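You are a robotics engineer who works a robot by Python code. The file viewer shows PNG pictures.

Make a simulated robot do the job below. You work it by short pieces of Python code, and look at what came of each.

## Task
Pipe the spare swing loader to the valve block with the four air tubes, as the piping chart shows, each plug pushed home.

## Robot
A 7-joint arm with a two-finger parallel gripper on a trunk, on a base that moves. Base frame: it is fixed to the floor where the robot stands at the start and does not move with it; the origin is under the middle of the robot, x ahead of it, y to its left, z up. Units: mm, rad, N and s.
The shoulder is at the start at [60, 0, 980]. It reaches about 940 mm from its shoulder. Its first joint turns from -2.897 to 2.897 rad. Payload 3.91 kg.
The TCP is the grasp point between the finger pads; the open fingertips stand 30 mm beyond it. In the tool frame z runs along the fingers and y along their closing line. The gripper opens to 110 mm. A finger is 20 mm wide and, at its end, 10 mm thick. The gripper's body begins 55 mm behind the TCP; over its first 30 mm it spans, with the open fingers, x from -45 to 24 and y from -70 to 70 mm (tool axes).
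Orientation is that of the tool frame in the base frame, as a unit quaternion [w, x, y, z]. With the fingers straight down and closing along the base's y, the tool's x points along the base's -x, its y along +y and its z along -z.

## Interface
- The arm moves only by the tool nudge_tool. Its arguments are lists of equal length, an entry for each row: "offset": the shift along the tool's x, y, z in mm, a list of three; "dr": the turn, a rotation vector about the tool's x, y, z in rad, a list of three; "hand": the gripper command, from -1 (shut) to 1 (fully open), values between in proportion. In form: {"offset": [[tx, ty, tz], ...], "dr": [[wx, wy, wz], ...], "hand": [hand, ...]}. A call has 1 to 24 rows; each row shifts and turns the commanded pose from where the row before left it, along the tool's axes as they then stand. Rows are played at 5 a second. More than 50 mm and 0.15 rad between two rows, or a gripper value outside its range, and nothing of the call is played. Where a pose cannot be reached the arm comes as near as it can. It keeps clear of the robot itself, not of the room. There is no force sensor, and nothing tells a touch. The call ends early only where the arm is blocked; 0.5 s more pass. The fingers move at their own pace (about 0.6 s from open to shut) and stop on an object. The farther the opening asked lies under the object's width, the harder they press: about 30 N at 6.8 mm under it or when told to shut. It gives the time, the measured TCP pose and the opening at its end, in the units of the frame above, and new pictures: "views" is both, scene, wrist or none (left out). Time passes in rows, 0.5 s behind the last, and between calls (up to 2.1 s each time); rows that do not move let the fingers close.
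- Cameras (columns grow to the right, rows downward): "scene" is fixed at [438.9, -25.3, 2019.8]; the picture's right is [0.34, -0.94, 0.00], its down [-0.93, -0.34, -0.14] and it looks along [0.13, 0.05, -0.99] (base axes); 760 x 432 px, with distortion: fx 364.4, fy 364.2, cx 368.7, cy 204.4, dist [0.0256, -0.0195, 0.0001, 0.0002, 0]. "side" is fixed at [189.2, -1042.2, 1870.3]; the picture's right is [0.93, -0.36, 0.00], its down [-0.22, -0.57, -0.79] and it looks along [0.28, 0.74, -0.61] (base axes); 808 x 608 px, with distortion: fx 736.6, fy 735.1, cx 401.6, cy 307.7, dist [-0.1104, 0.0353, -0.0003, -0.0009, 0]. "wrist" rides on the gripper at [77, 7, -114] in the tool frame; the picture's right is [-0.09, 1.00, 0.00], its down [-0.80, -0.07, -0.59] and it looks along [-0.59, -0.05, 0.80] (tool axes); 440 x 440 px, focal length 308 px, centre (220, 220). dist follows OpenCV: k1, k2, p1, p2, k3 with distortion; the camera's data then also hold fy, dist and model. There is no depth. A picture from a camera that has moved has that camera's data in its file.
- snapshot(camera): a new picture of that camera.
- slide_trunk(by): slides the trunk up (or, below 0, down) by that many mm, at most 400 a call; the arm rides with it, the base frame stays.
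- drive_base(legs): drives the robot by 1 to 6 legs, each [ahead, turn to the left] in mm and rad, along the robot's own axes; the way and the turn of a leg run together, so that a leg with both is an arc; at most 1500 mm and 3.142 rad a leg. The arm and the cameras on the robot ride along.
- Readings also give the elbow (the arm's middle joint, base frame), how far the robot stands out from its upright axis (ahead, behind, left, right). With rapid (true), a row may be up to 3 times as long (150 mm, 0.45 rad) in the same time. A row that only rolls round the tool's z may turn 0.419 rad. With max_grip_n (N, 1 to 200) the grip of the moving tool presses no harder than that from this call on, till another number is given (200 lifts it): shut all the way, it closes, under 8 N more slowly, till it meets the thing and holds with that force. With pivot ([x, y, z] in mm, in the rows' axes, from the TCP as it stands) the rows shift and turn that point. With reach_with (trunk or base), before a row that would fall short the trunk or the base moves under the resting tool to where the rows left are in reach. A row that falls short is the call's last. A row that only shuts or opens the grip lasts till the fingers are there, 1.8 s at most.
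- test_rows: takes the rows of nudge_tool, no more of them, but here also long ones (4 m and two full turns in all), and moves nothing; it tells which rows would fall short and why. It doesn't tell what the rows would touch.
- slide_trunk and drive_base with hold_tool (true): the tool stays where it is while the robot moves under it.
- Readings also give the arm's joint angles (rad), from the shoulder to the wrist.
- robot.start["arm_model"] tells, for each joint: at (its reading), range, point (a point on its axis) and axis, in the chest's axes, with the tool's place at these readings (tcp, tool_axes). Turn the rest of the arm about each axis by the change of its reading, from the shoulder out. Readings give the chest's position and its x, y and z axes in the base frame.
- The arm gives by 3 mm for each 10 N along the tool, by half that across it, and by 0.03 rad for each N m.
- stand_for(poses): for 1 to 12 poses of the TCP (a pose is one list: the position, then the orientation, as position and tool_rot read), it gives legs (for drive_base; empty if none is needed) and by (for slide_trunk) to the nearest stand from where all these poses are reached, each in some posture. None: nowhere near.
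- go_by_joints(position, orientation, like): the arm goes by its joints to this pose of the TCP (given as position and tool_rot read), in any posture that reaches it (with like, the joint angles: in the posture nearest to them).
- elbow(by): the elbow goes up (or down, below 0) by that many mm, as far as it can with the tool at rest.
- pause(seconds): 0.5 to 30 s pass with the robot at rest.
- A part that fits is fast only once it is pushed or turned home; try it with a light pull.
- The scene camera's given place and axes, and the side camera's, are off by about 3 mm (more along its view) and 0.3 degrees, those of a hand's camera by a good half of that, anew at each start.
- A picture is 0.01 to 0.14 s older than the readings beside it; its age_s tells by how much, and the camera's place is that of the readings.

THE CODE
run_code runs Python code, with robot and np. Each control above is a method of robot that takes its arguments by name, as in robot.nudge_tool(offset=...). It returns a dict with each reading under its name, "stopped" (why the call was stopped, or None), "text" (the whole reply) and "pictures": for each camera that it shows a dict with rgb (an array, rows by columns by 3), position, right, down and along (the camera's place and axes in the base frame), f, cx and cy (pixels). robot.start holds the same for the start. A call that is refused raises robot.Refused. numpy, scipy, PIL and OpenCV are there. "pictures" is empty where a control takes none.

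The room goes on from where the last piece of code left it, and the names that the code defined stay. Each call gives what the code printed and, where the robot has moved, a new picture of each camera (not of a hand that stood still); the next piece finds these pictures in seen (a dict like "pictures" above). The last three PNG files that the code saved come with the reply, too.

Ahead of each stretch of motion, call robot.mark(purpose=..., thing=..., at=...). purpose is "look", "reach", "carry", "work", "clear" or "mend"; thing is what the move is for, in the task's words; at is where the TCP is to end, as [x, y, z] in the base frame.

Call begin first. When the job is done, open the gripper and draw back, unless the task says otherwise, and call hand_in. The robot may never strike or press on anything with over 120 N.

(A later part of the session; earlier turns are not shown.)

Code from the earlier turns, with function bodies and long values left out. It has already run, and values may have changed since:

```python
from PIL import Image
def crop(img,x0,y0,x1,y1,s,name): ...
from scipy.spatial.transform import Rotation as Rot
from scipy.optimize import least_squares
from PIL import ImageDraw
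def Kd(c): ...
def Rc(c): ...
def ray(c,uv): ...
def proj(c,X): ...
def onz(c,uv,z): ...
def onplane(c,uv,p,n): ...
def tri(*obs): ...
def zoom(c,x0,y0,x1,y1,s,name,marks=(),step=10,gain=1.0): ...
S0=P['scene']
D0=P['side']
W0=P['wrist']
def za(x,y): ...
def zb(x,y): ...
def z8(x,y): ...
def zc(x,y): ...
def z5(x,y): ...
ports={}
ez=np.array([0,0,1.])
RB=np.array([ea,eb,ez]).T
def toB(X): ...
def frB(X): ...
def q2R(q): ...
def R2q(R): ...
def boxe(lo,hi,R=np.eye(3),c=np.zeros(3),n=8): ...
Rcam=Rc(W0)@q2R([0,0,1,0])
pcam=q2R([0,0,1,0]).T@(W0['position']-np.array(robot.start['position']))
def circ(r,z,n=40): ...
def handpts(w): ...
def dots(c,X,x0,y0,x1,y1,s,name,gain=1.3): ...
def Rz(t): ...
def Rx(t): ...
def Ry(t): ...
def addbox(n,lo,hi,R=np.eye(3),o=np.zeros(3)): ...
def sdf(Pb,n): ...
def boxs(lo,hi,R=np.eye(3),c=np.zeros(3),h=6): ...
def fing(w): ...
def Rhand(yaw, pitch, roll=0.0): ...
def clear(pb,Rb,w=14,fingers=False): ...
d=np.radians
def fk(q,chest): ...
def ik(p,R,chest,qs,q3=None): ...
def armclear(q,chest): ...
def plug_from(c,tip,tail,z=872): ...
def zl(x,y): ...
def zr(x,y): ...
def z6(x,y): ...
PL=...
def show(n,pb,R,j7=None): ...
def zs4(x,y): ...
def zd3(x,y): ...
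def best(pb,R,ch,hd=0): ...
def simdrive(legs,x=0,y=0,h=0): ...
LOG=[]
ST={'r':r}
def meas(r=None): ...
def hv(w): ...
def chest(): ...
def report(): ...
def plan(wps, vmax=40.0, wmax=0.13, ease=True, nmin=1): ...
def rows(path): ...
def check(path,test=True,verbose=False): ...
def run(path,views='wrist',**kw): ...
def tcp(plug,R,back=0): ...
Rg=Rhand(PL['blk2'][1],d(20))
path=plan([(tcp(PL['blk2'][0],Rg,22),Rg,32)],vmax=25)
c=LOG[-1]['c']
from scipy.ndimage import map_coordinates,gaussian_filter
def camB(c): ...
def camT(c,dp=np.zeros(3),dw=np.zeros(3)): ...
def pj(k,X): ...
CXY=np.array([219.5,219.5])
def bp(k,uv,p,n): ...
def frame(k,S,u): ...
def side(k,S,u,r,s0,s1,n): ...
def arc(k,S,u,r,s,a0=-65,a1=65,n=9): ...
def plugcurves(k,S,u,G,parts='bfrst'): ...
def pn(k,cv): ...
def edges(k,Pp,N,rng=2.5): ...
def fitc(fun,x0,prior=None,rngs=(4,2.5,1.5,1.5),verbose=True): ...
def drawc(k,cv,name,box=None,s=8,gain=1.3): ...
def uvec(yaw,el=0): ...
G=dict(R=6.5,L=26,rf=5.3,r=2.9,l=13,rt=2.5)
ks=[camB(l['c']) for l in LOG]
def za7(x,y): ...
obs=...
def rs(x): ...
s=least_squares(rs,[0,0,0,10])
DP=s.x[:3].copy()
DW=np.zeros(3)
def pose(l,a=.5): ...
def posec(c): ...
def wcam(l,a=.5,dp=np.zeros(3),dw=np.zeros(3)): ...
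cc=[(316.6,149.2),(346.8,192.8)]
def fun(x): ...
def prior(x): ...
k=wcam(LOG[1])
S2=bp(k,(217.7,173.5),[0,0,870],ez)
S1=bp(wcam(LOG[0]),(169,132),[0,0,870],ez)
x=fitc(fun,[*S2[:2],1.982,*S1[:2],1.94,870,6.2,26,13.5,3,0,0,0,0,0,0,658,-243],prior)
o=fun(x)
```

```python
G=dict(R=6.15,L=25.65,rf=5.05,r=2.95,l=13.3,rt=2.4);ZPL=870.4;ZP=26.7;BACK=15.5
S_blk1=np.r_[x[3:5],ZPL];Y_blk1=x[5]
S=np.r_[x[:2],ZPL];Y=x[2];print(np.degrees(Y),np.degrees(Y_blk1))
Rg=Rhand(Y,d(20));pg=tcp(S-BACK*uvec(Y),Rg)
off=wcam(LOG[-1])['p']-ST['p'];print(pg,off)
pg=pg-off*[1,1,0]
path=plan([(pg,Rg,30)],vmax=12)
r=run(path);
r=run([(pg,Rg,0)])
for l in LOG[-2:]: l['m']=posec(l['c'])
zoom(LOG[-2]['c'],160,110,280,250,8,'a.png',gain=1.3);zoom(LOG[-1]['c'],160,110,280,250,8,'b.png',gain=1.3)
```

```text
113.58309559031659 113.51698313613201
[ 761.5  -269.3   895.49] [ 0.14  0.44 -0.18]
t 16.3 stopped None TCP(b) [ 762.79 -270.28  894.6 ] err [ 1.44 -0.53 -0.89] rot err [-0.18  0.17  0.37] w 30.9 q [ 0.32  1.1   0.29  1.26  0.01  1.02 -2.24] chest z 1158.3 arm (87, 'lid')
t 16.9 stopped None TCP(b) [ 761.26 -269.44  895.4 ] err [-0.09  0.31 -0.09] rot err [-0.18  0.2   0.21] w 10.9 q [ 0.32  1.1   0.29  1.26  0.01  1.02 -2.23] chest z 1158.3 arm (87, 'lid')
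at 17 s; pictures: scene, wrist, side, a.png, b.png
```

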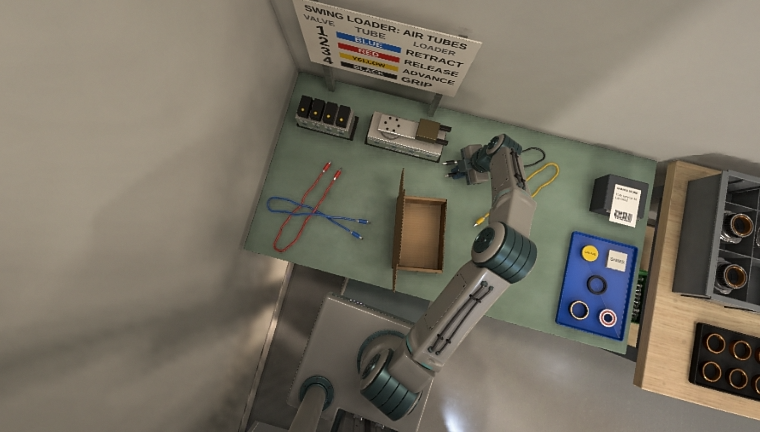

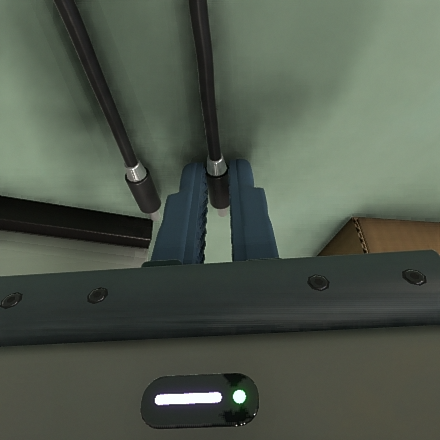

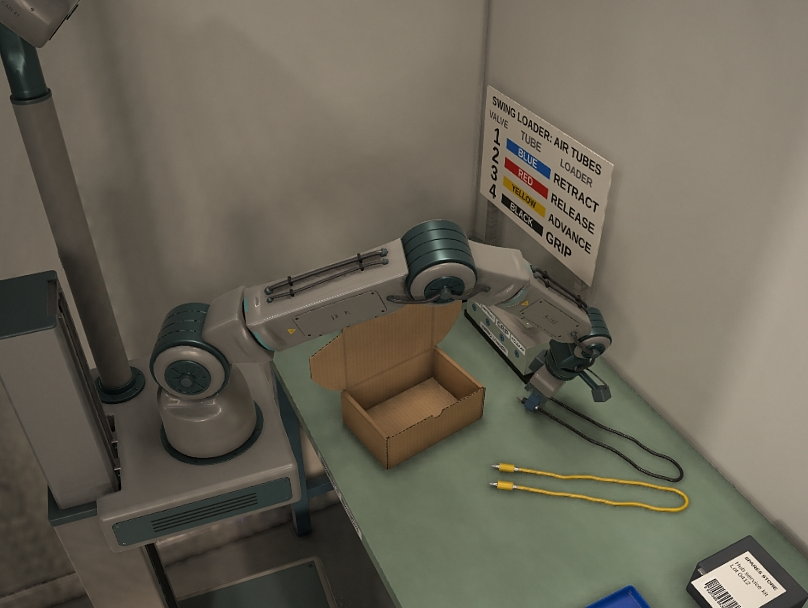

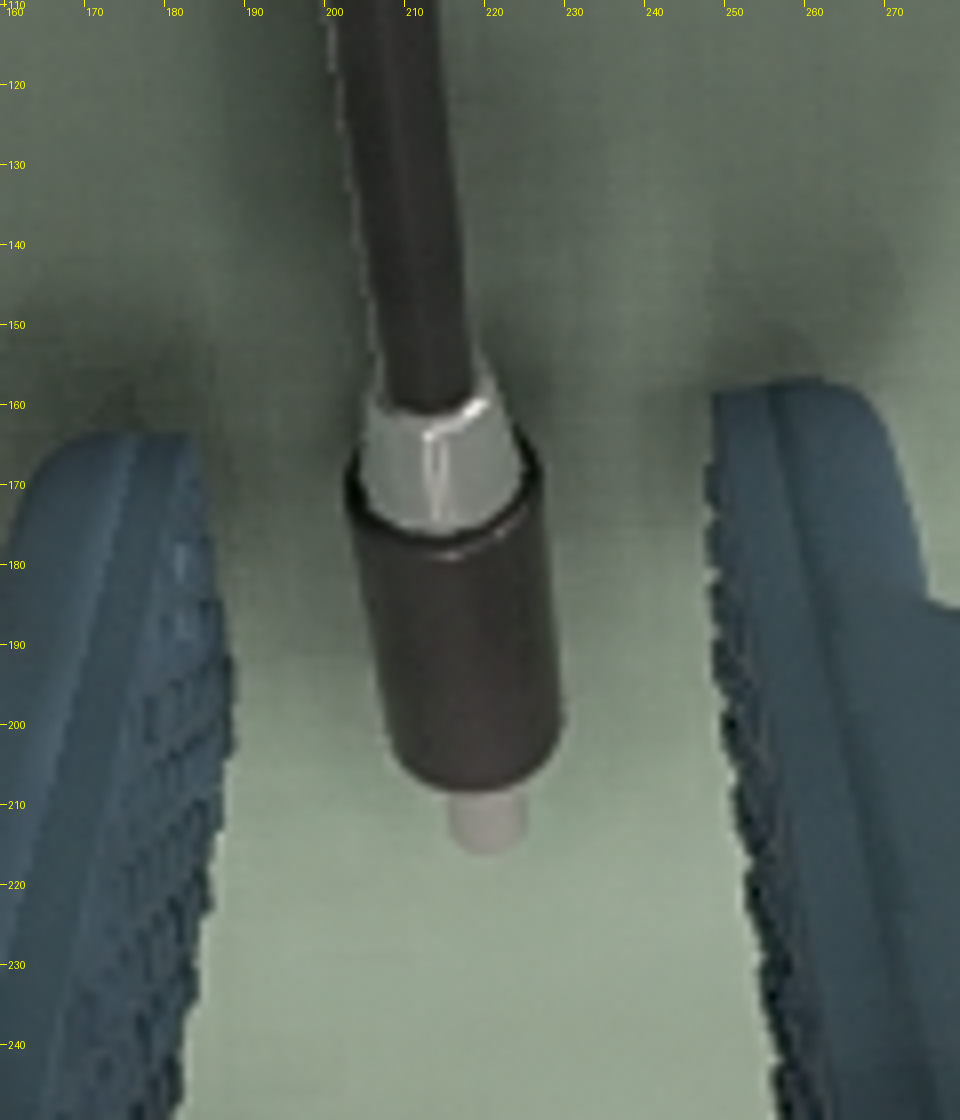

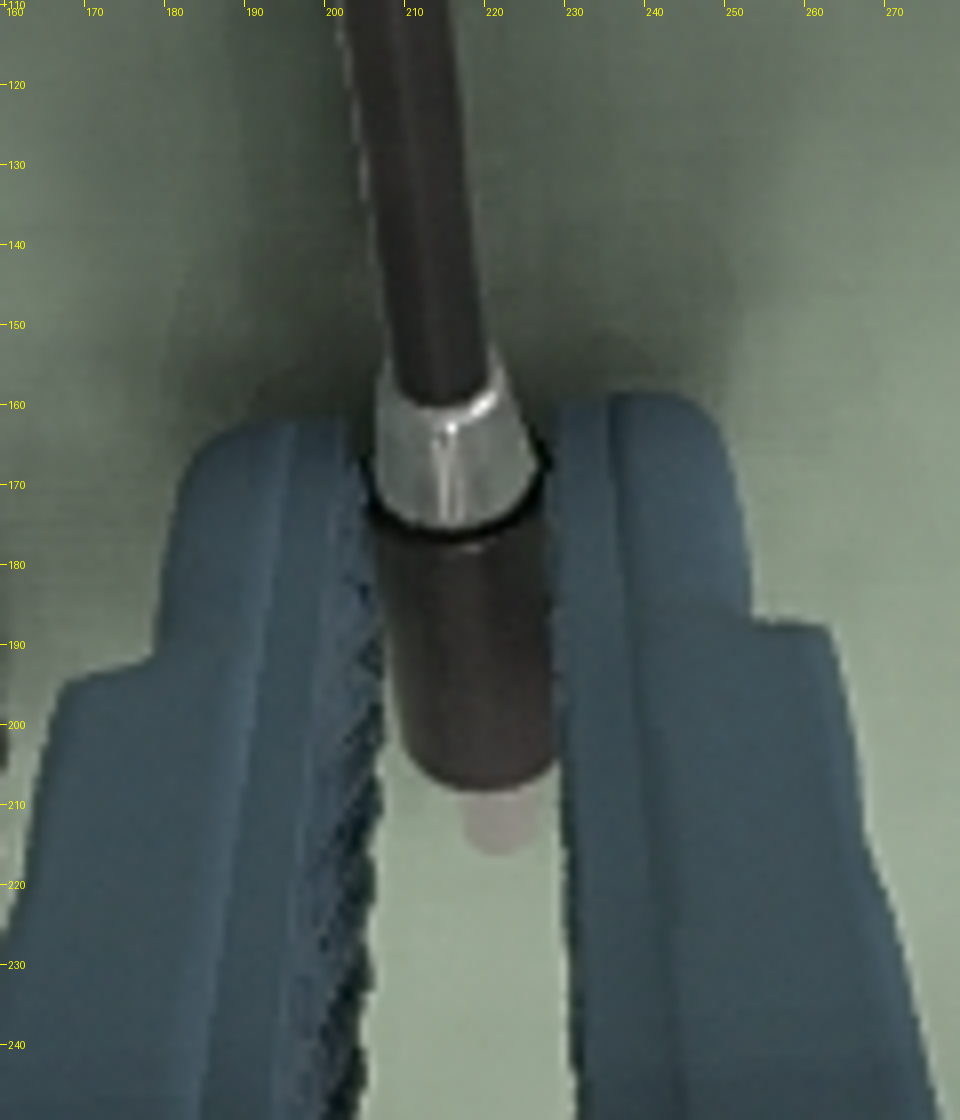

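```python
def tcam(l): return dict(C=pcam+DP,M=Rcam@Rot.from_rotvec(DW).as_matrix().T,rgb=l['c']['rgb'])
def ut(pit,yw=0): return np.array([-np.cos(pit)*np.cos(yw),np.sin(yw),np.sin(pit)*np.cos(yw)])
print(Rg.T@uvec(Y),ut(d(20)))
k=tcam(LOG[-2]);S0t=np.array([0,0,ZP])+BACK*ut(d(20))
fun=lambda x:[(k,plugcurves(k,x[:3],ut(x[3],x[4]),dict(G,s0=9)))]
x=fitc(fun,[*S0t,d(20),0],lambda x:np.array([(x[3]-d(20))*30]));print('open',x[:3],np.degrees(x[3:]),'expected',S0t)
def inhand(l,S_prior,pit0=d(20),zs=.3,ps=d(1),name='a.png',parts='frst',left=True):
    k=tcam(l);n=np.array([np.sin(pit0),0,np.cos(pit0)])
    def cvs(x):
        u=ut(x[3],x[4]);c=plugcurves(k,x[:3],u,dict(G,s0=9.5),parts)
        if left: c+=[min(side(k,x[:3],u,G['R'],-9,-1.5,5),key=lambda a:a[0,1])]
        return c
    x=fitc(lambda x:[(k,cvs(x))],[*S_prior,pit0,0],lambda x:np.array([(x[3]-pit0)/ps*.15,np.dot(x[:3]-.5*G['L']*ut(x[3],x[4])-(S_prior-.5*G['L']*ut(pit0)),n)/zs*.15]),rngs=(3,2,1.5,1.2))
    print('in hand S',x[:3],'pitch,yaw',np.degrees(x[3:]),'tip px',pj(k,x[:3]+G['l']*ut(x[3],x[4]))[0])
    if name: drawc(k,cvs(x),name,s=12)
    return x[:3],ut(x[3],x[4])
St,Ut=inhand(LOG[-1],x[:3])
PB={k:toB(v) for k,v in ports.items()}
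def at(cen,yaw,roll=0,pit=20,w=0): R=Rhand(d(yaw),d(pit),d(roll));return (tcp(cen,R),R,w)
V=PB['V4']
wps=[at([752,-250,930],110),at([744,-190,1005],95),at([742,-90,1015],90),at([738,10,1005],70),at([725,85,975],30),at([715,V[1]-3,V[2]+22],0)]
path=plan(wps,vmax=35);check(path,verbose=True)
```

```text
[-0.94 -0.    0.34] [-0.94  0.    0.34]
rms 0.12 med 0.08
open [-15.86  -0.75  33.83] [19.92 -0.13] expected [-14.57   0.    32.  ]
rms 0.59 med 0.15
in hand S [-14.93   0.33  32.56] pitch,yaw [19.87  0.62] tip px [222.79 213.12]
[ 759.28 -267.9   916.79] (np.float64(44.1), 'lplate') (93, 'lid') [ 0.33  1.05  0.3   1.29  0.02  1.02 -2.21]
[ 755.75 -260.22  949.72] (np.float64(37.9), 'jaws') (101, 'lid') [ 0.33  0.98  0.31  1.34  0.05  1.04 -2.17]
[ 751.76 -246.85  981.97] (np.float64(35.1), 'loader') (111, 'lid') [ 0.32  0.9   0.31  1.4   0.08  1.03 -2.09]
[ 747.54 -224.62 1013.13] (np.float64(34.4), 'jaws') (119, 'lid') [ 0.29  0.82  0.31  1.46  0.13  1.01 -1.98]
[ 744.77 -198.64 1030.2 ] (np.float64(34.6), 'jaws') (124, 'lid') [ 0.26  0.76  0.3   1.51  0.16  0.97 -1.87]
[ 743.67 -167.84 1035.51] (np.float64(35.0), 'head') (124, 'lid') [ 0.21  0.74  0.3   1.54  0.18  0.94 -1.8 ]
[ 742.94 -131.79 1038.98] (np.float64(33.3), 'flaps') (112, 'lid') [ 0.15  0.72  0.3   1.56  0.19  0.91 -1.73]
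[ 741.87  -96.08 1040.07] (np.float64(25.5), 'flaps') (95, 'lid') [ 0.09  0.71  0.3   1.58  0.2   0.87 -1.64]
[ 739.91  -58.77 1038.05] (np.float64(26.9), 'flaps') (77, 'lid') [ 0.    0.69  0.27  1.61  0.23  0.79 -1.49]
[ 737.28  -22.4  1033.92] (np.float64(40.0), 'flaps') (67, 'lid') [-0.09  0.68  0.24  1.64  0.26  0.71 -1.33]
[ 734.5     4.26 1029.53] (np.float64(43.7), 'lid') (62, 'lid') [-0.17  0.67  0.2   1.66  0.28  0.64 -1.19]
[ 731.5    23.24 1025.12] (np.float64(29.7), 'lid') (61, 'lid') [-0.25  0.67  0.15  1.68  0.3   0.57 -1.04]
[ 728.2    39.32 1020.2 ] (np.float64(36.4), 'lid') (64, 'lid') [-0.34  0.66  0.08  1.7   0.31  0.52 -0.89]
[ 724.77   53.16 1014.78] (np.float64(48.0), 'lid') (70, 'lid') [-0.43  0.66  0.01  1.72  0.33  0.47 -0.74]
[ 721.35   65.4  1008.85] (np.float64(51.5), 'coils') (80, 'lid') [-0.53  0.67 -0.07  1.73  0.35  0.43 -0.59]
[ 718.12   76.68 1002.41] (np.float64(49.3), 'coils') (92, 'lid') [-0.63  0.68 -0.16  1.73  0.36  0.41 -0.44]
[715.17  87.47 995.3 ] (np.float64(48.7), 'valve') (106, 'lid') [-0.74  0.71 -0.25  1.73  0.38  0.39 -0.28]
[712.34  97.42 987.08] (np.float64(48.9), 'valve') (121, 'lid') [-0.84  0.74 -0.34  1.72  0.4   0.39 -0.13]
[709.62 106.37 977.91] (np.float64(52.0), 'valve') (132, 'lid') [-0.93  0.79 -0.42  1.7   0.43  0.4   0.03]
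[707.01 114.2  968.01] (np.float64(56.4), 'valve') (134, 'lid') [-1.01  0.84 -0.5   1.68  0.45  0.43  0.18]
[705.87 117.32 963.37] (np.float64(58.5), 'valve') (134, 'lid') [-1.04  0.86 -0.54  1.67  0.47  0.44  0.24]
21 rows; hand (np.float64(25.5), 'flaps') 7 arm (61, 'lid') q end [-1.04  0.86 -0.54  1.67  0.47  0.44  0.24]
every row is in reach
at 17 s; pictures: scene, wrist, side, a.png
```

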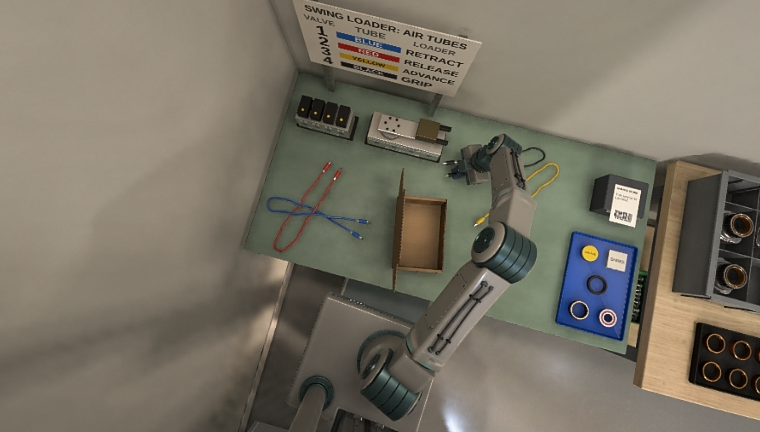

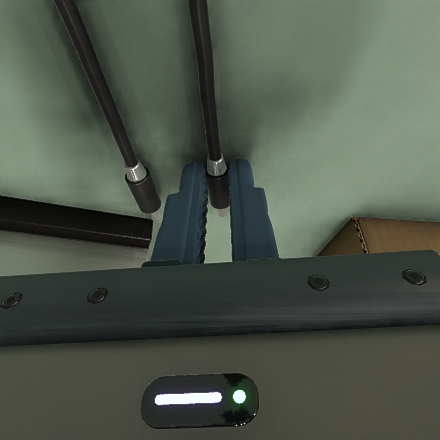

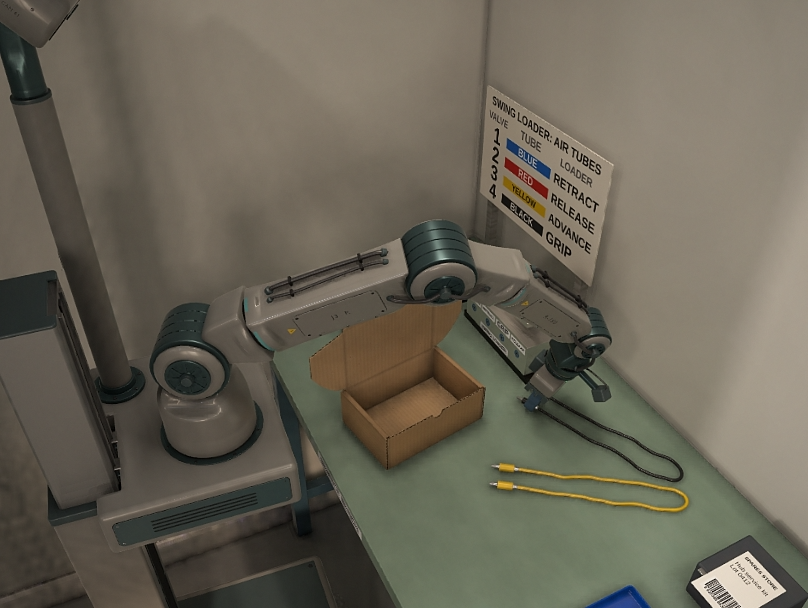

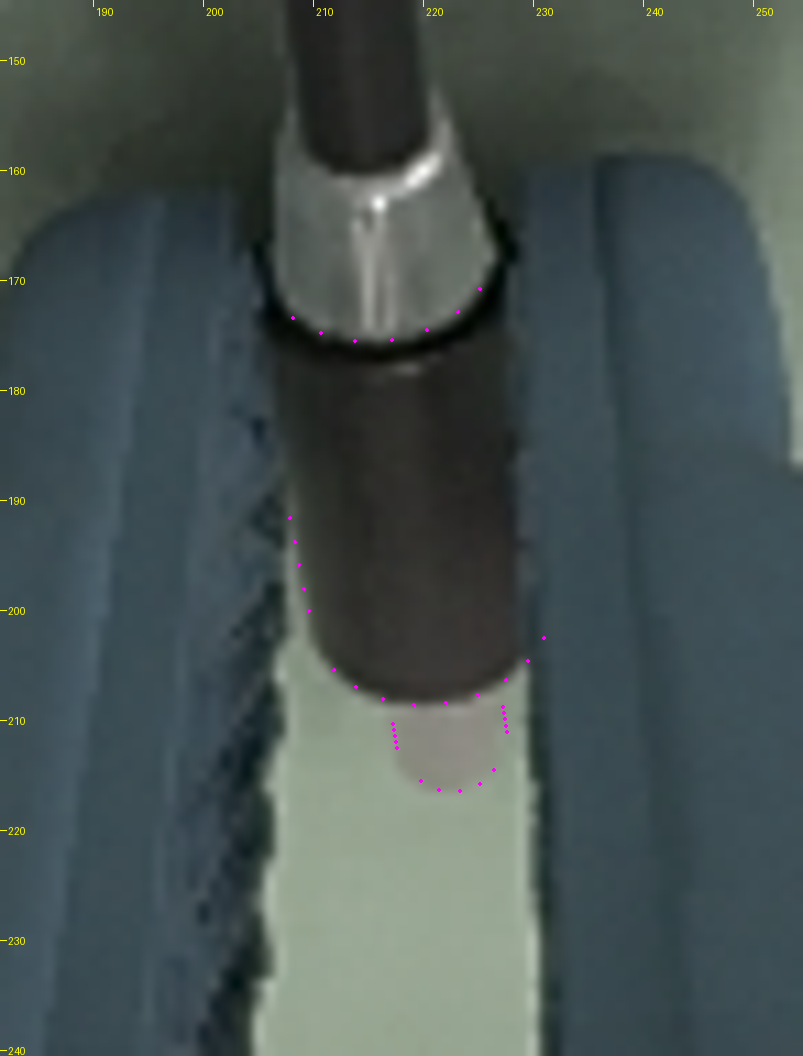

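```python
zoom(LOG[2]['c'],330,200,400,265,12,'b.png',gain=1.3)
def fun(x):
    g=dict(G,R=x[7],L=x[8],l=x[9],r=x[10]);out=[]
    for i in range(3):
        k=wcam(LOG[i],.35,x[11+3*i:14+3*i],x[20+3*i:23+3*i]);g['s0']=[7,8,9][i]
        out.append((k,plugcurves(k,np.r_[x[0:2],x[6]],uvec(x[2]),g)+plugcurves(k,np.r_[x[3:5],x[6]],uvec(x[5]),g,'bfr' if i!=1 else 'r')+(side(k,np.r_[x[3:5],x[6]],uvec(x[5]),g['R'],-24,-10,8) if i==1 else [])
          +[np.linspace([x[29]+3,x[30]+x[31]*-40,x[6]-6],[x[29]+(80 if i==0 else 55),x[30]+x[31]*(37 if i==0 else 12),x[6]-6],12)]))
    return out
def prior(x): return np.r_[x[11:20]*.25/.5,x[20:29]*.25/.0015]
print(bp(wcam(LOG[0]),(169,149),[0,0,864.4],ez),bp(wcam(LOG[0]),(47,120.5),[0,0,864.4],ez))
e=bp(wcam(LOG[0]),(169,149),[0,0,864.4],ez)
x=fitc(fun,[*S[:2],Y,*S_blk1[:2],Y_blk1,870.4,6.15,25.65,13.3,2.95]+[0]*18+[e[0]+3,e[1],0],lambda x:np.r_[prior(x),x[29]-e[0]-3]);print(x[:11],x[11:20],np.degrees(x[20:29]),x[29:])
k=wcam(LOG[2],.35,x[17:20],x[26:29]);print('shoulder in tool',k['R'].T@(np.r_[x[0:2],x[6]]-k['p']))
o=fun(x);drawc(*o[2],'a.png')
```

```text
[ 783.05 -206.76  864.4 ] [ 879.85 -206.98  864.4 ]
rms 0.15 med 0.08
[ 751.19 -245.27    1.98  787.48 -229.38    1.98  868.95    6.18   25.83   13.41    3.01] [ 0.19  0.1  -0.08 -0.06  0.38 -0.36 -0.13 -0.59  0.5 ] [-0.04  0.   -0.02  0.01 -0.01  0.04  0.07 -0.03 -0.01] [ 786.05 -205.76   -0.  ]
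shoulder in tool [-16.49  -0.82  34.78]
at 17 s; pictures: b.png, a.png
```

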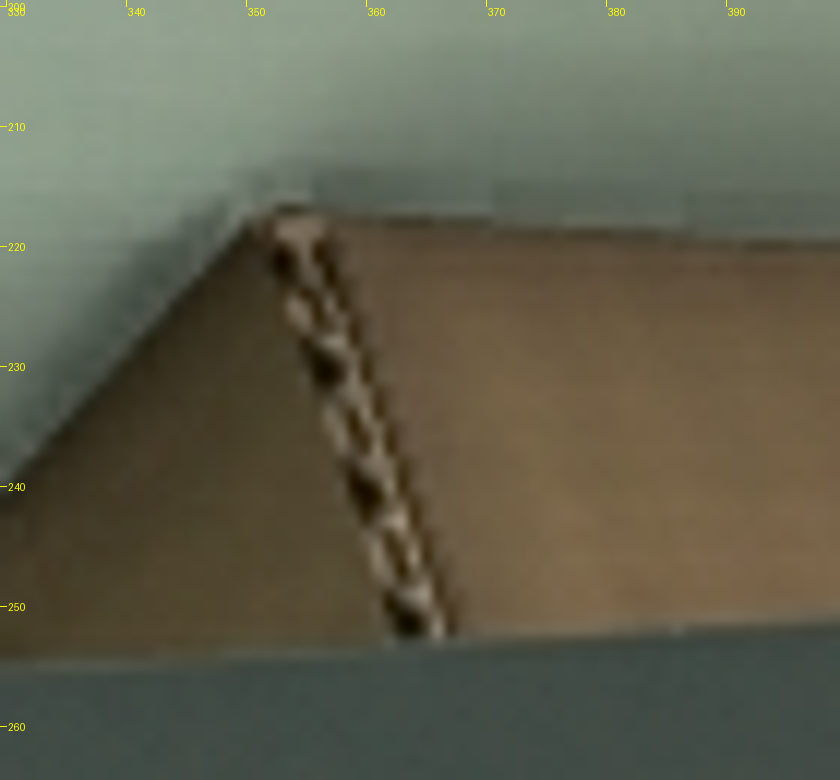

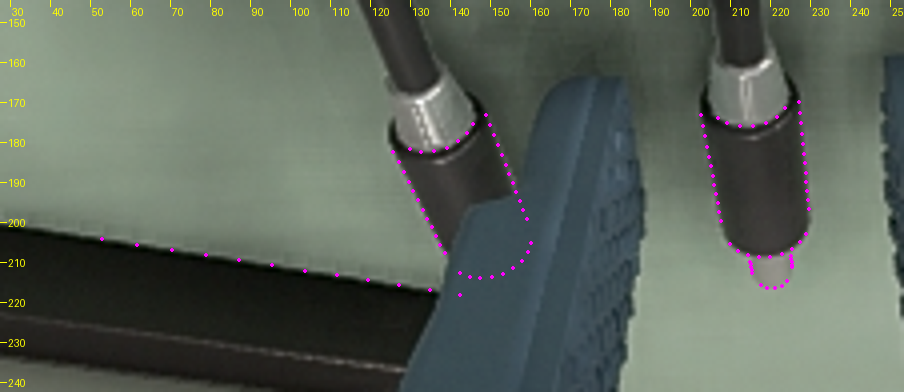

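```python
cc=[(316.6,149.2),(346.8,192.8),(353.8,216.5)]
def fun(x):
    g=dict(G,R=x[7],L=x[8],l=x[9],r=x[10]);out=[]
    for i in range(3):
        k=wcam(LOG[i],.35,x[11+3*i:14+3*i],x[20+3*i:23+3*i]);g['s0']=[7,8,9][i];S1=np.r_[x[3:5],x[6]]
        out.append((k,plugcurves(k,np.r_[x[0:2],x[6]],uvec(x[2]),g)+plugcurves(k,S1,uvec(x[5]),g,'bfr' if i==0 else 'r')+(side(k,S1,uvec(x[5]),g['R'],-24,-10 if i==1 else -14,8) if i else [])
          +[np.linspace([795,x[30]+x[31]*-40,x[6]-x[29]],[870 if i==0 else 835,x[30]+x[31]*(35 if i==0 else 0),x[6]-x[29]],12)]))
    return out
def prior(x):
    o=[x[11:20]*.25/.5,x[20:29]*.25/.0015,[(x[29]-6)*1]]
    for i in range(3):
        k=wcam(LOG[i],.35,x[11+3*i:14+3*i],x[20+3*i:23+3*i]);o.append((pj(k,np.r_[x[32:34],x[6]-x[29]])[0]-cc[i])*.7)
    return np.concatenate(o)
x=fitc(fun,[*S[:2],Y,*S_blk1[:2],Y_blk1,870.4,6.15,25.65,13.3,2.95]+[0]*18+[6,-206.8,0,657.5,-247],prior);print(x[:11],x[11:20],np.degrees(x[20:29]),x[29:])
k=wcam(LOG[2],.35,x[17:20],x[26:29]);print('shoulder in tool',k['R'].T@(np.r_[x[0:2],x[6]]-k['p']),k['p'])
zoom(seen['side'],510,380,560,425,16,'a.png',gain=1.6)
```

```text
rms 0.13 med 0.08
[ 751.21 -245.3     1.98  787.47 -229.42    1.98  868.99    6.18   25.82   13.41    3.01] [ 0.2   0.06 -0.07 -0.07  0.45 -0.4  -0.12 -0.6   0.53] [-0.02 -0.    0.   -0.01 -0.01  0.01  0.07 -0.02 -0.01] [   6.26 -205.55   -0.    656.49 -245.76]
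shoulder in tool [-16.47  -0.82  34.77] [ 761.6  -270.62  896.04]
at 17 s; pictures: a.png
```

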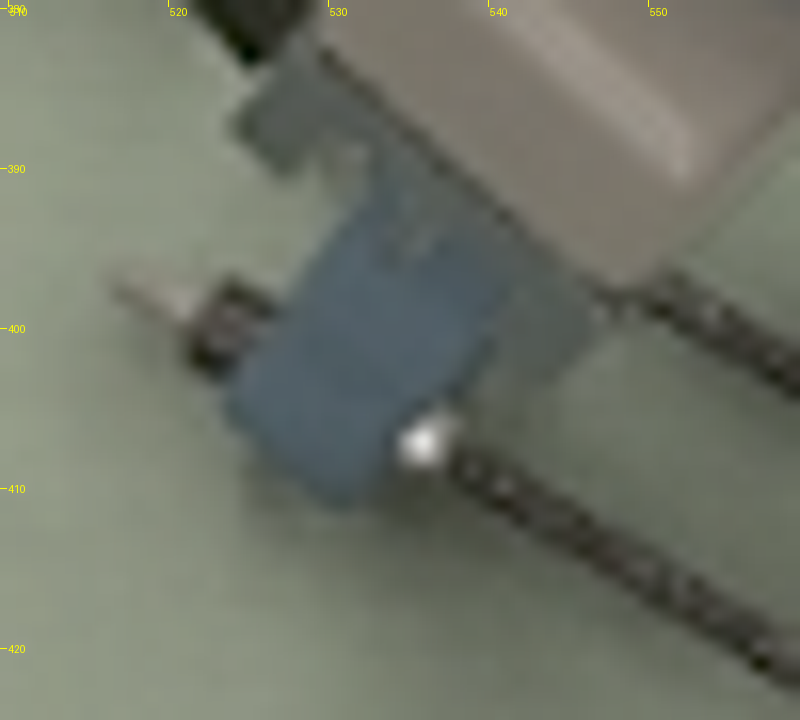

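```python
robot.mark(purpose="mend",thing="black air tube's first plug (grip too shallow)",at=frB(ST['p']-[0,0,3.2]).round().tolist())
p2=ST['p']-[0,0,3.2]+0.8*uvec(Y)
r=run([(ST['p'],Rg,19),(p2,Rg,19),(p2,Rg,19),(p2,Rg,0)])
LOG[-1]['m']=posec(LOG[-1]['c']);print(LOG[-1]['m'][0],ST['p'])
G=dict(R=6.2,L=25.9,rf=5.08,r=3.0,l=13.45,rt=2.42)
St,Ut=inhand(LOG[-1],np.array([-14.6,0.3,32.2]),zs=3)
for l in LOG[-2:]:
    k=wcam(l,0);k['M']=Rcam@l['R'].T;k['C']=l['p']+l['R']@(pcam+DP)
    xx=fitc(lambda x:[(k,[np.linspace([795,x[0],862.5],[835,x[0],862.5],12)])],[-205.4]);print('plate edge b',xx)
```

```text
t 18.4 stopped None TCP(b) [ 760.57 -269.28  890.6 ] err [-0.46 -0.27 -1.69] rot err [-0.18  0.2   0.21] w 11.0 q [ 0.32  1.11  0.29  1.26  0.01  1.01 -2.23] chest z 1158.3 arm (86, 'lid')
[ 760.38 -269.18  890.93] [ 761.03 -269.01  892.29]
rms 0.86 med 0.39
in hand S [6.88 2.13 0.62] pitch,yaw [33.    0.49] tip px [223.03 208.89]
rms 0.06 med 0.06
plate edge b [-205.53]
rms 0.03 med 0.02
plate edge b [-205.43]
at 18 s; pictures: scene, wrist, side, a.png
```

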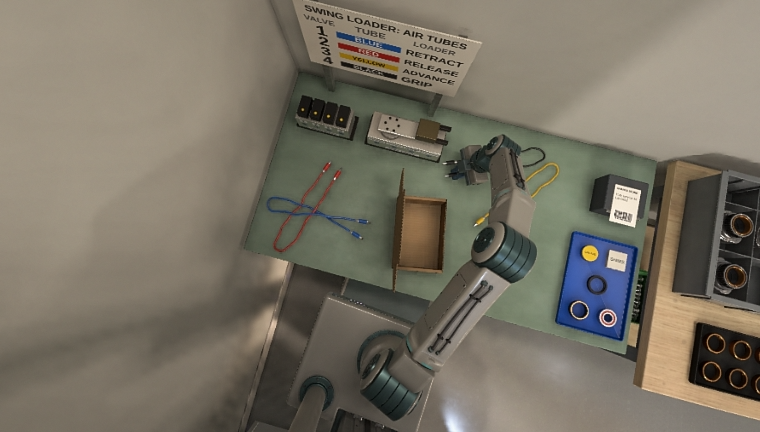

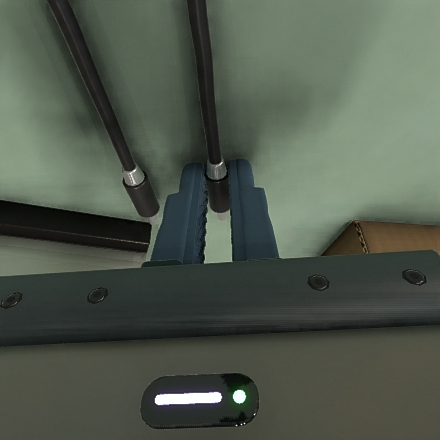

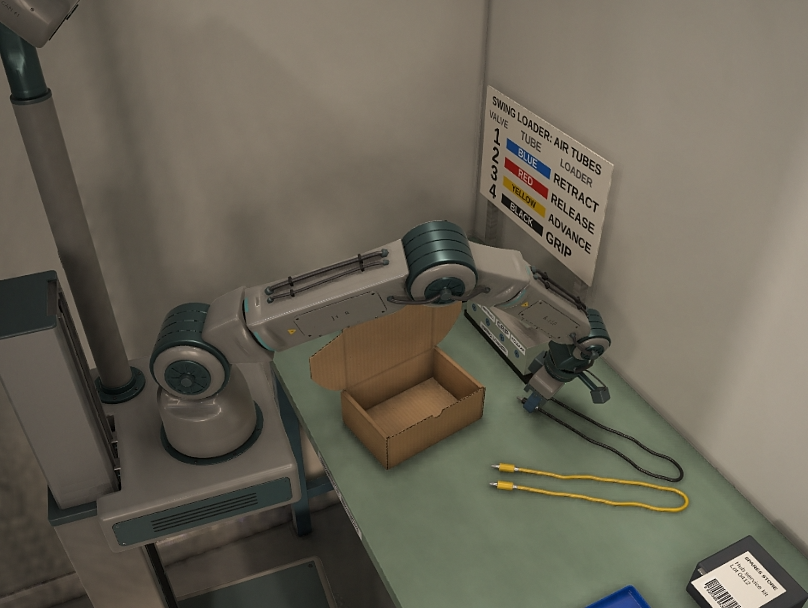

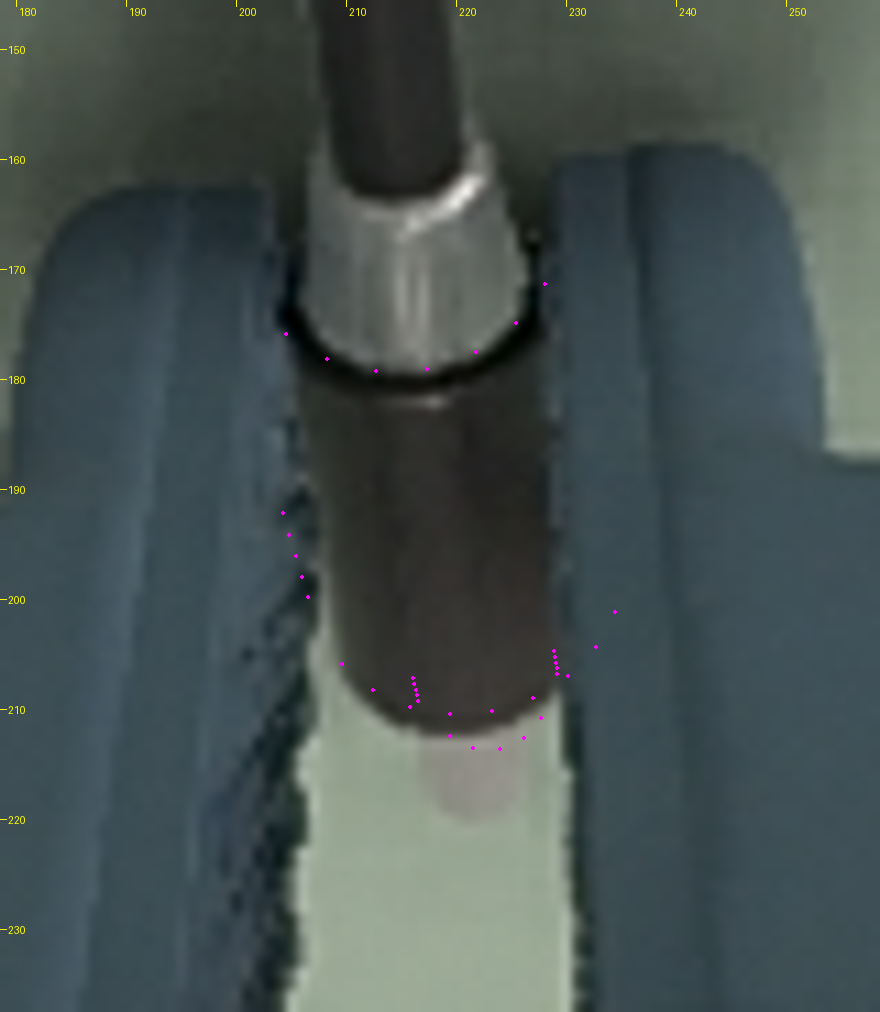

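```python
def handcurves(k,S,u):
    v,w,D=frame(k,S,u);sg=1 if w[1]>0 else -1
    c=arc(k,S,u,G['R'],0,-58*sg,35*sg,9)+arc(k,S,u,G['rf'],-G['L'],-55,55,7)+side(k,S,u,G['r'],10,G['l']-1.5,3)+arc(k,S,u,G['rt'],G['l'],-55,55,5)
    return c+[min(side(k,S,u,G['R'],-5.5,-1.5,4),key=lambda a:a[0,1])]
def score(k,cv):
    if 'f' not in k: k['f']=k['rgb'].astype(float)
    Pp,N=pn(k,cv);f=lambda X:np.stack([map_coordinates(k['f'][...,ch],[X[:,1],X[:,0]],order=1,mode='nearest') for ch in range(3)],-1)
    return np.sqrt(np.linalg.norm(f(Pp+N*.8)-f(Pp-N*.8),axis=1)).mean()
def inhand(l,h,pit0=d(20),ps=d(1),name='a.png',hs=.1):
    # h: tool z of the plug axis at tool x=0
    k=tcam(l);c0=np.array([0,.1,h])
    s=max(np.arange(9,24,.25),key=lambda s:score(k,handcurves(k,c0+s*ut(pit0),ut(pit0))))
    def pr(x): u=ut(x[3],x[4]);return np.array([(x[3]-pit0)/ps*.15,((x[:3]-u*x[0]/u[0])[2]-h)/hs*.15,x[4]/d(1)*.15])
    x=fitc(lambda x:[(k,handcurves(k,x[:3],ut(x[3],x[4])))],[*(c0+s*ut(pit0)),pit0,0],pr,rngs=(1.5,1.2,1.2))
    S,u=x[:3],ut(x[3],x[4]);print('in hand S',S,'h %.2f'%(S-u*S[0]/u[0])[2],'pitch,yaw',np.degrees(x[3:]),'tip px',pj(k,S+G['l']*u)[0])
    if name: drawc(k,handcurves(k,S,u),name,s=8)
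    return S,u
St,Ut=inhand(LOG[-1],25.4)
ZP=25.4
wps=[at([752,-250,930],110),at([746,-190,1005],95),at([744,-90,1017],90),at([739,15,1005],70),at([727,90,975],30),at([715,V[1]-3,V[2]+18],0)]
path=plan(wps,vmax=35);check(path,test=False)
robot.mark(purpose="carry",thing="black air tube's first plug to valve port 4",at=frB(tcp(V-[18,0,0],Rhand(0,d(20)))).round().tolist())
r=run(path);LOG[-1]['m']=posec(LOG[-1]['c'])
St2,Ut2=inhand(LOG[-1],25.4,name='b.png')
Image.fromarray(LOG[-1]['c']['rgb'][:300][::-1,::-1]).resize((1320,900),Image.BICUBIC).save('c.png')
```

```text
rms 0.43 med 0.1
in hand S [-16.51  -0.05  31.24] h 25.35 pitch,yaw [19.63 -0.1 ] tip px [222.13 216.88]
21 rows; hand (np.float64(27.5), 'flaps') 7 arm (63, 'lid') q end [-1.04  0.87 -0.53  1.66  0.47  0.43  0.24]
t 23.0 stopped None TCP(b) [705.92 117.31 959.3 ] err [-0.39 -0.01  1.16] rot err [ 0.05 -0.3  -0.2 ] w 11.0 q [-1.03  0.86 -0.52  1.67  0.45  0.42  0.26] chest z 1158.4 arm (133, 'lid')
rms 0.35 med 0.1
in hand S [-16.28   0.22  31.16] h 25.40 pitch,yaw [19.49  0.67] tip px [222.86 216.64]
at 23 s; pictures: scene, wrist, side, a.png, b.png, c.png
```

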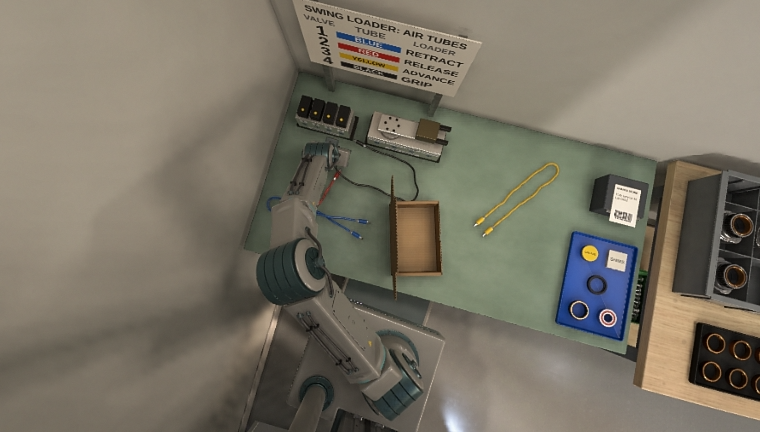

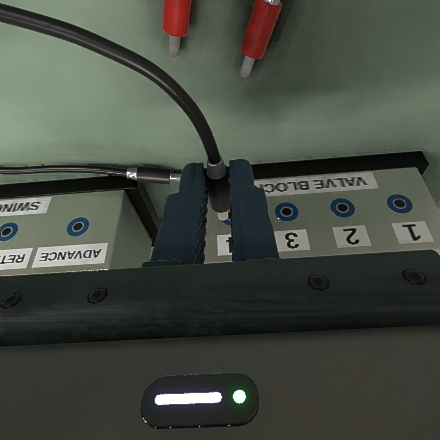

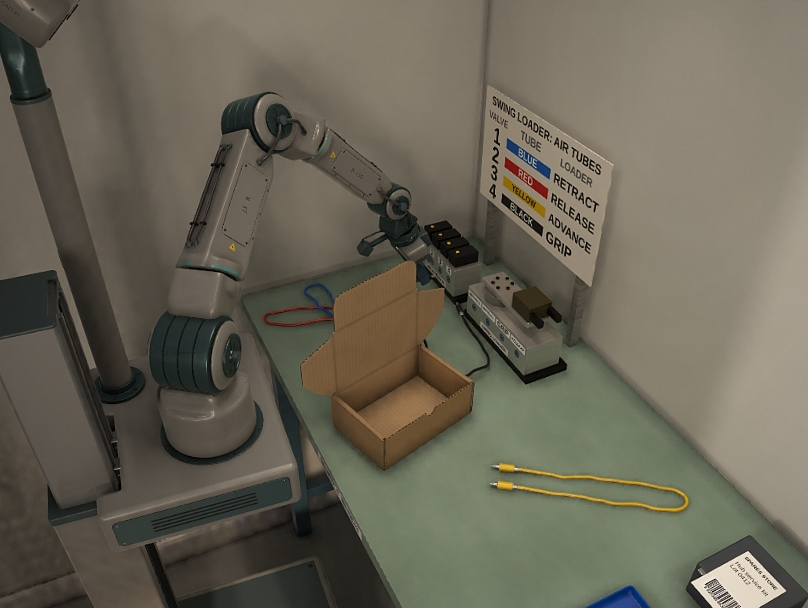

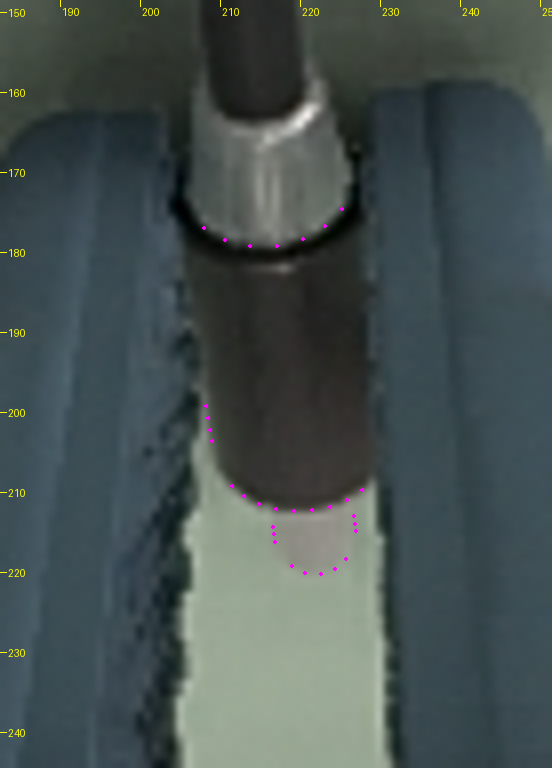

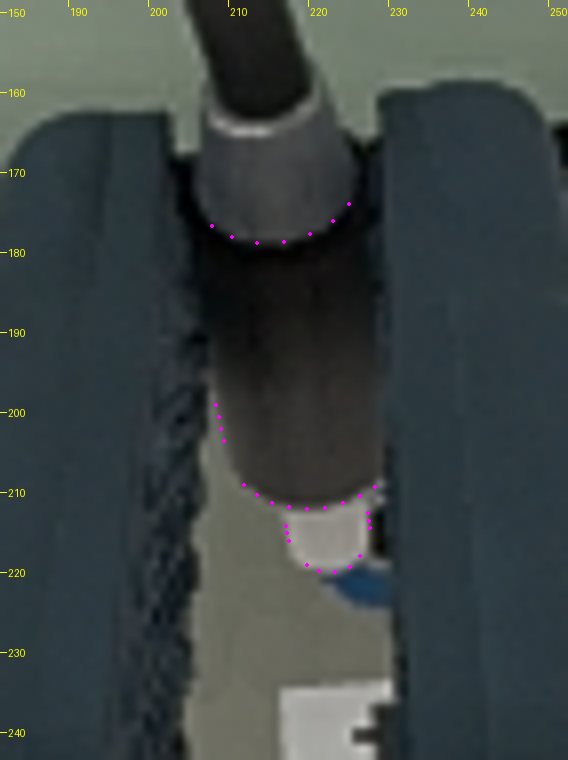

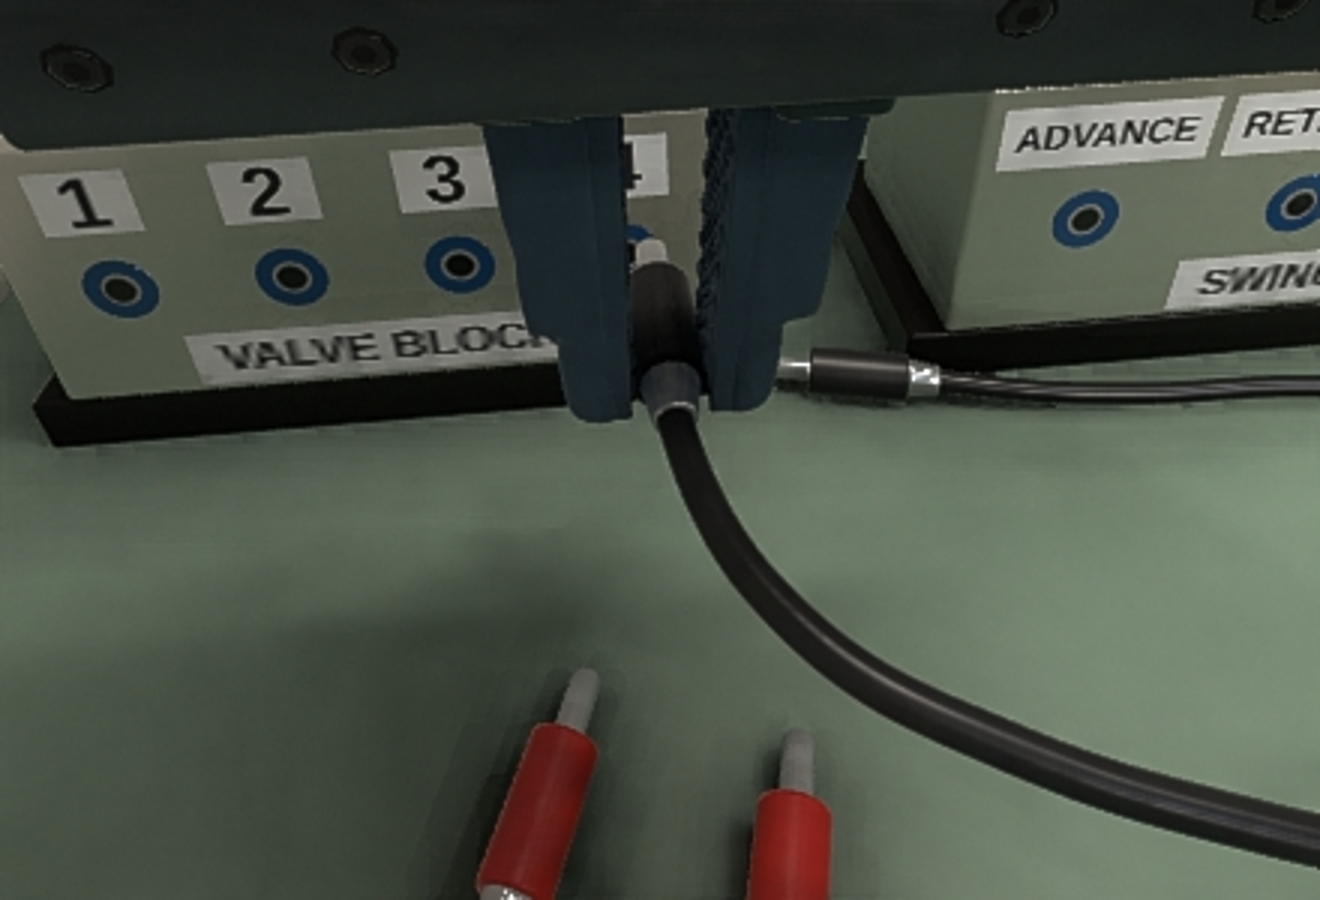

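```python
S1=seen['scene'];D1=seen['side']
zoom(S1,310,110,470,310,6,'a.png',gain=1.3)
zoom(D1,290,240,540,480,4,'b.png',step=20,gain=1.2)
k=wcam(LOG[-1])
def ring(c,r,n=16):
    t=np.linspace(0,2*np.pi,n+1)[:-1,None];return c+r*(np.cos(t)*[0,1,0]+np.sin(t)*[0,0,1])
def z3(x,y): return (439-(x/3-.5),299-(y/3-.5))
px={'V1':z3(120,289),'V2':z3(291,277),'V3':z3(460,265),'L1':z3(1085,218),'L2':z3(1300,203)}
for n,uv in px.items(): print(n,bp(k,uv,[784,0,0],[1,0,0]),PB[n])
for n,uv in [('blk shoulder',z3(812,372)),('blk rear',z3(910,378)),('tube',z3(1100,393)),('tube',z3(1300,387))]: print(n,bp(k,uv,[0,0,868.5],ez))
for n,uv in [('vplate',z3(58,445)),('vplate',z3(550,412)),('lplate',z3(915,372)),('lplate',z3(1310,342))]: print(n,bp(k,uv,[0,0,862.3],ez))
zoom(k['rgb'],255,180,425,240,8,'c.png',gain=1.3)
```

```text
V1 [784.   242.79 908.7 ] [784.65 240.12 916.89]
V2 [784.   202.52 908.47] [784.24 200.72 917.73]
V3 [784.   161.88 908.28] [784.49 160.91 916.16]
L1 [784.     4.28 908.35] [783.47   4.34 916.21]
L2 [784.   -52.82 908.01] [783.65 -50.69 914.81]
blk shoulder [778.98  73.34 868.5 ]
blk rear [773.5  48.2 868.5]
tube [762.04   1.87 868.5 ]
tube [758.11 -49.25 868.5 ]
vplate [781.7  273.75 862.3 ]
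vplate [778.61 144.3  862.3 ]
lplate [782.35  43.24 862.3 ]
lplate [781.17 -70.41 862.3 ]
at 23 s; pictures: a.png, b.png, c.png
```

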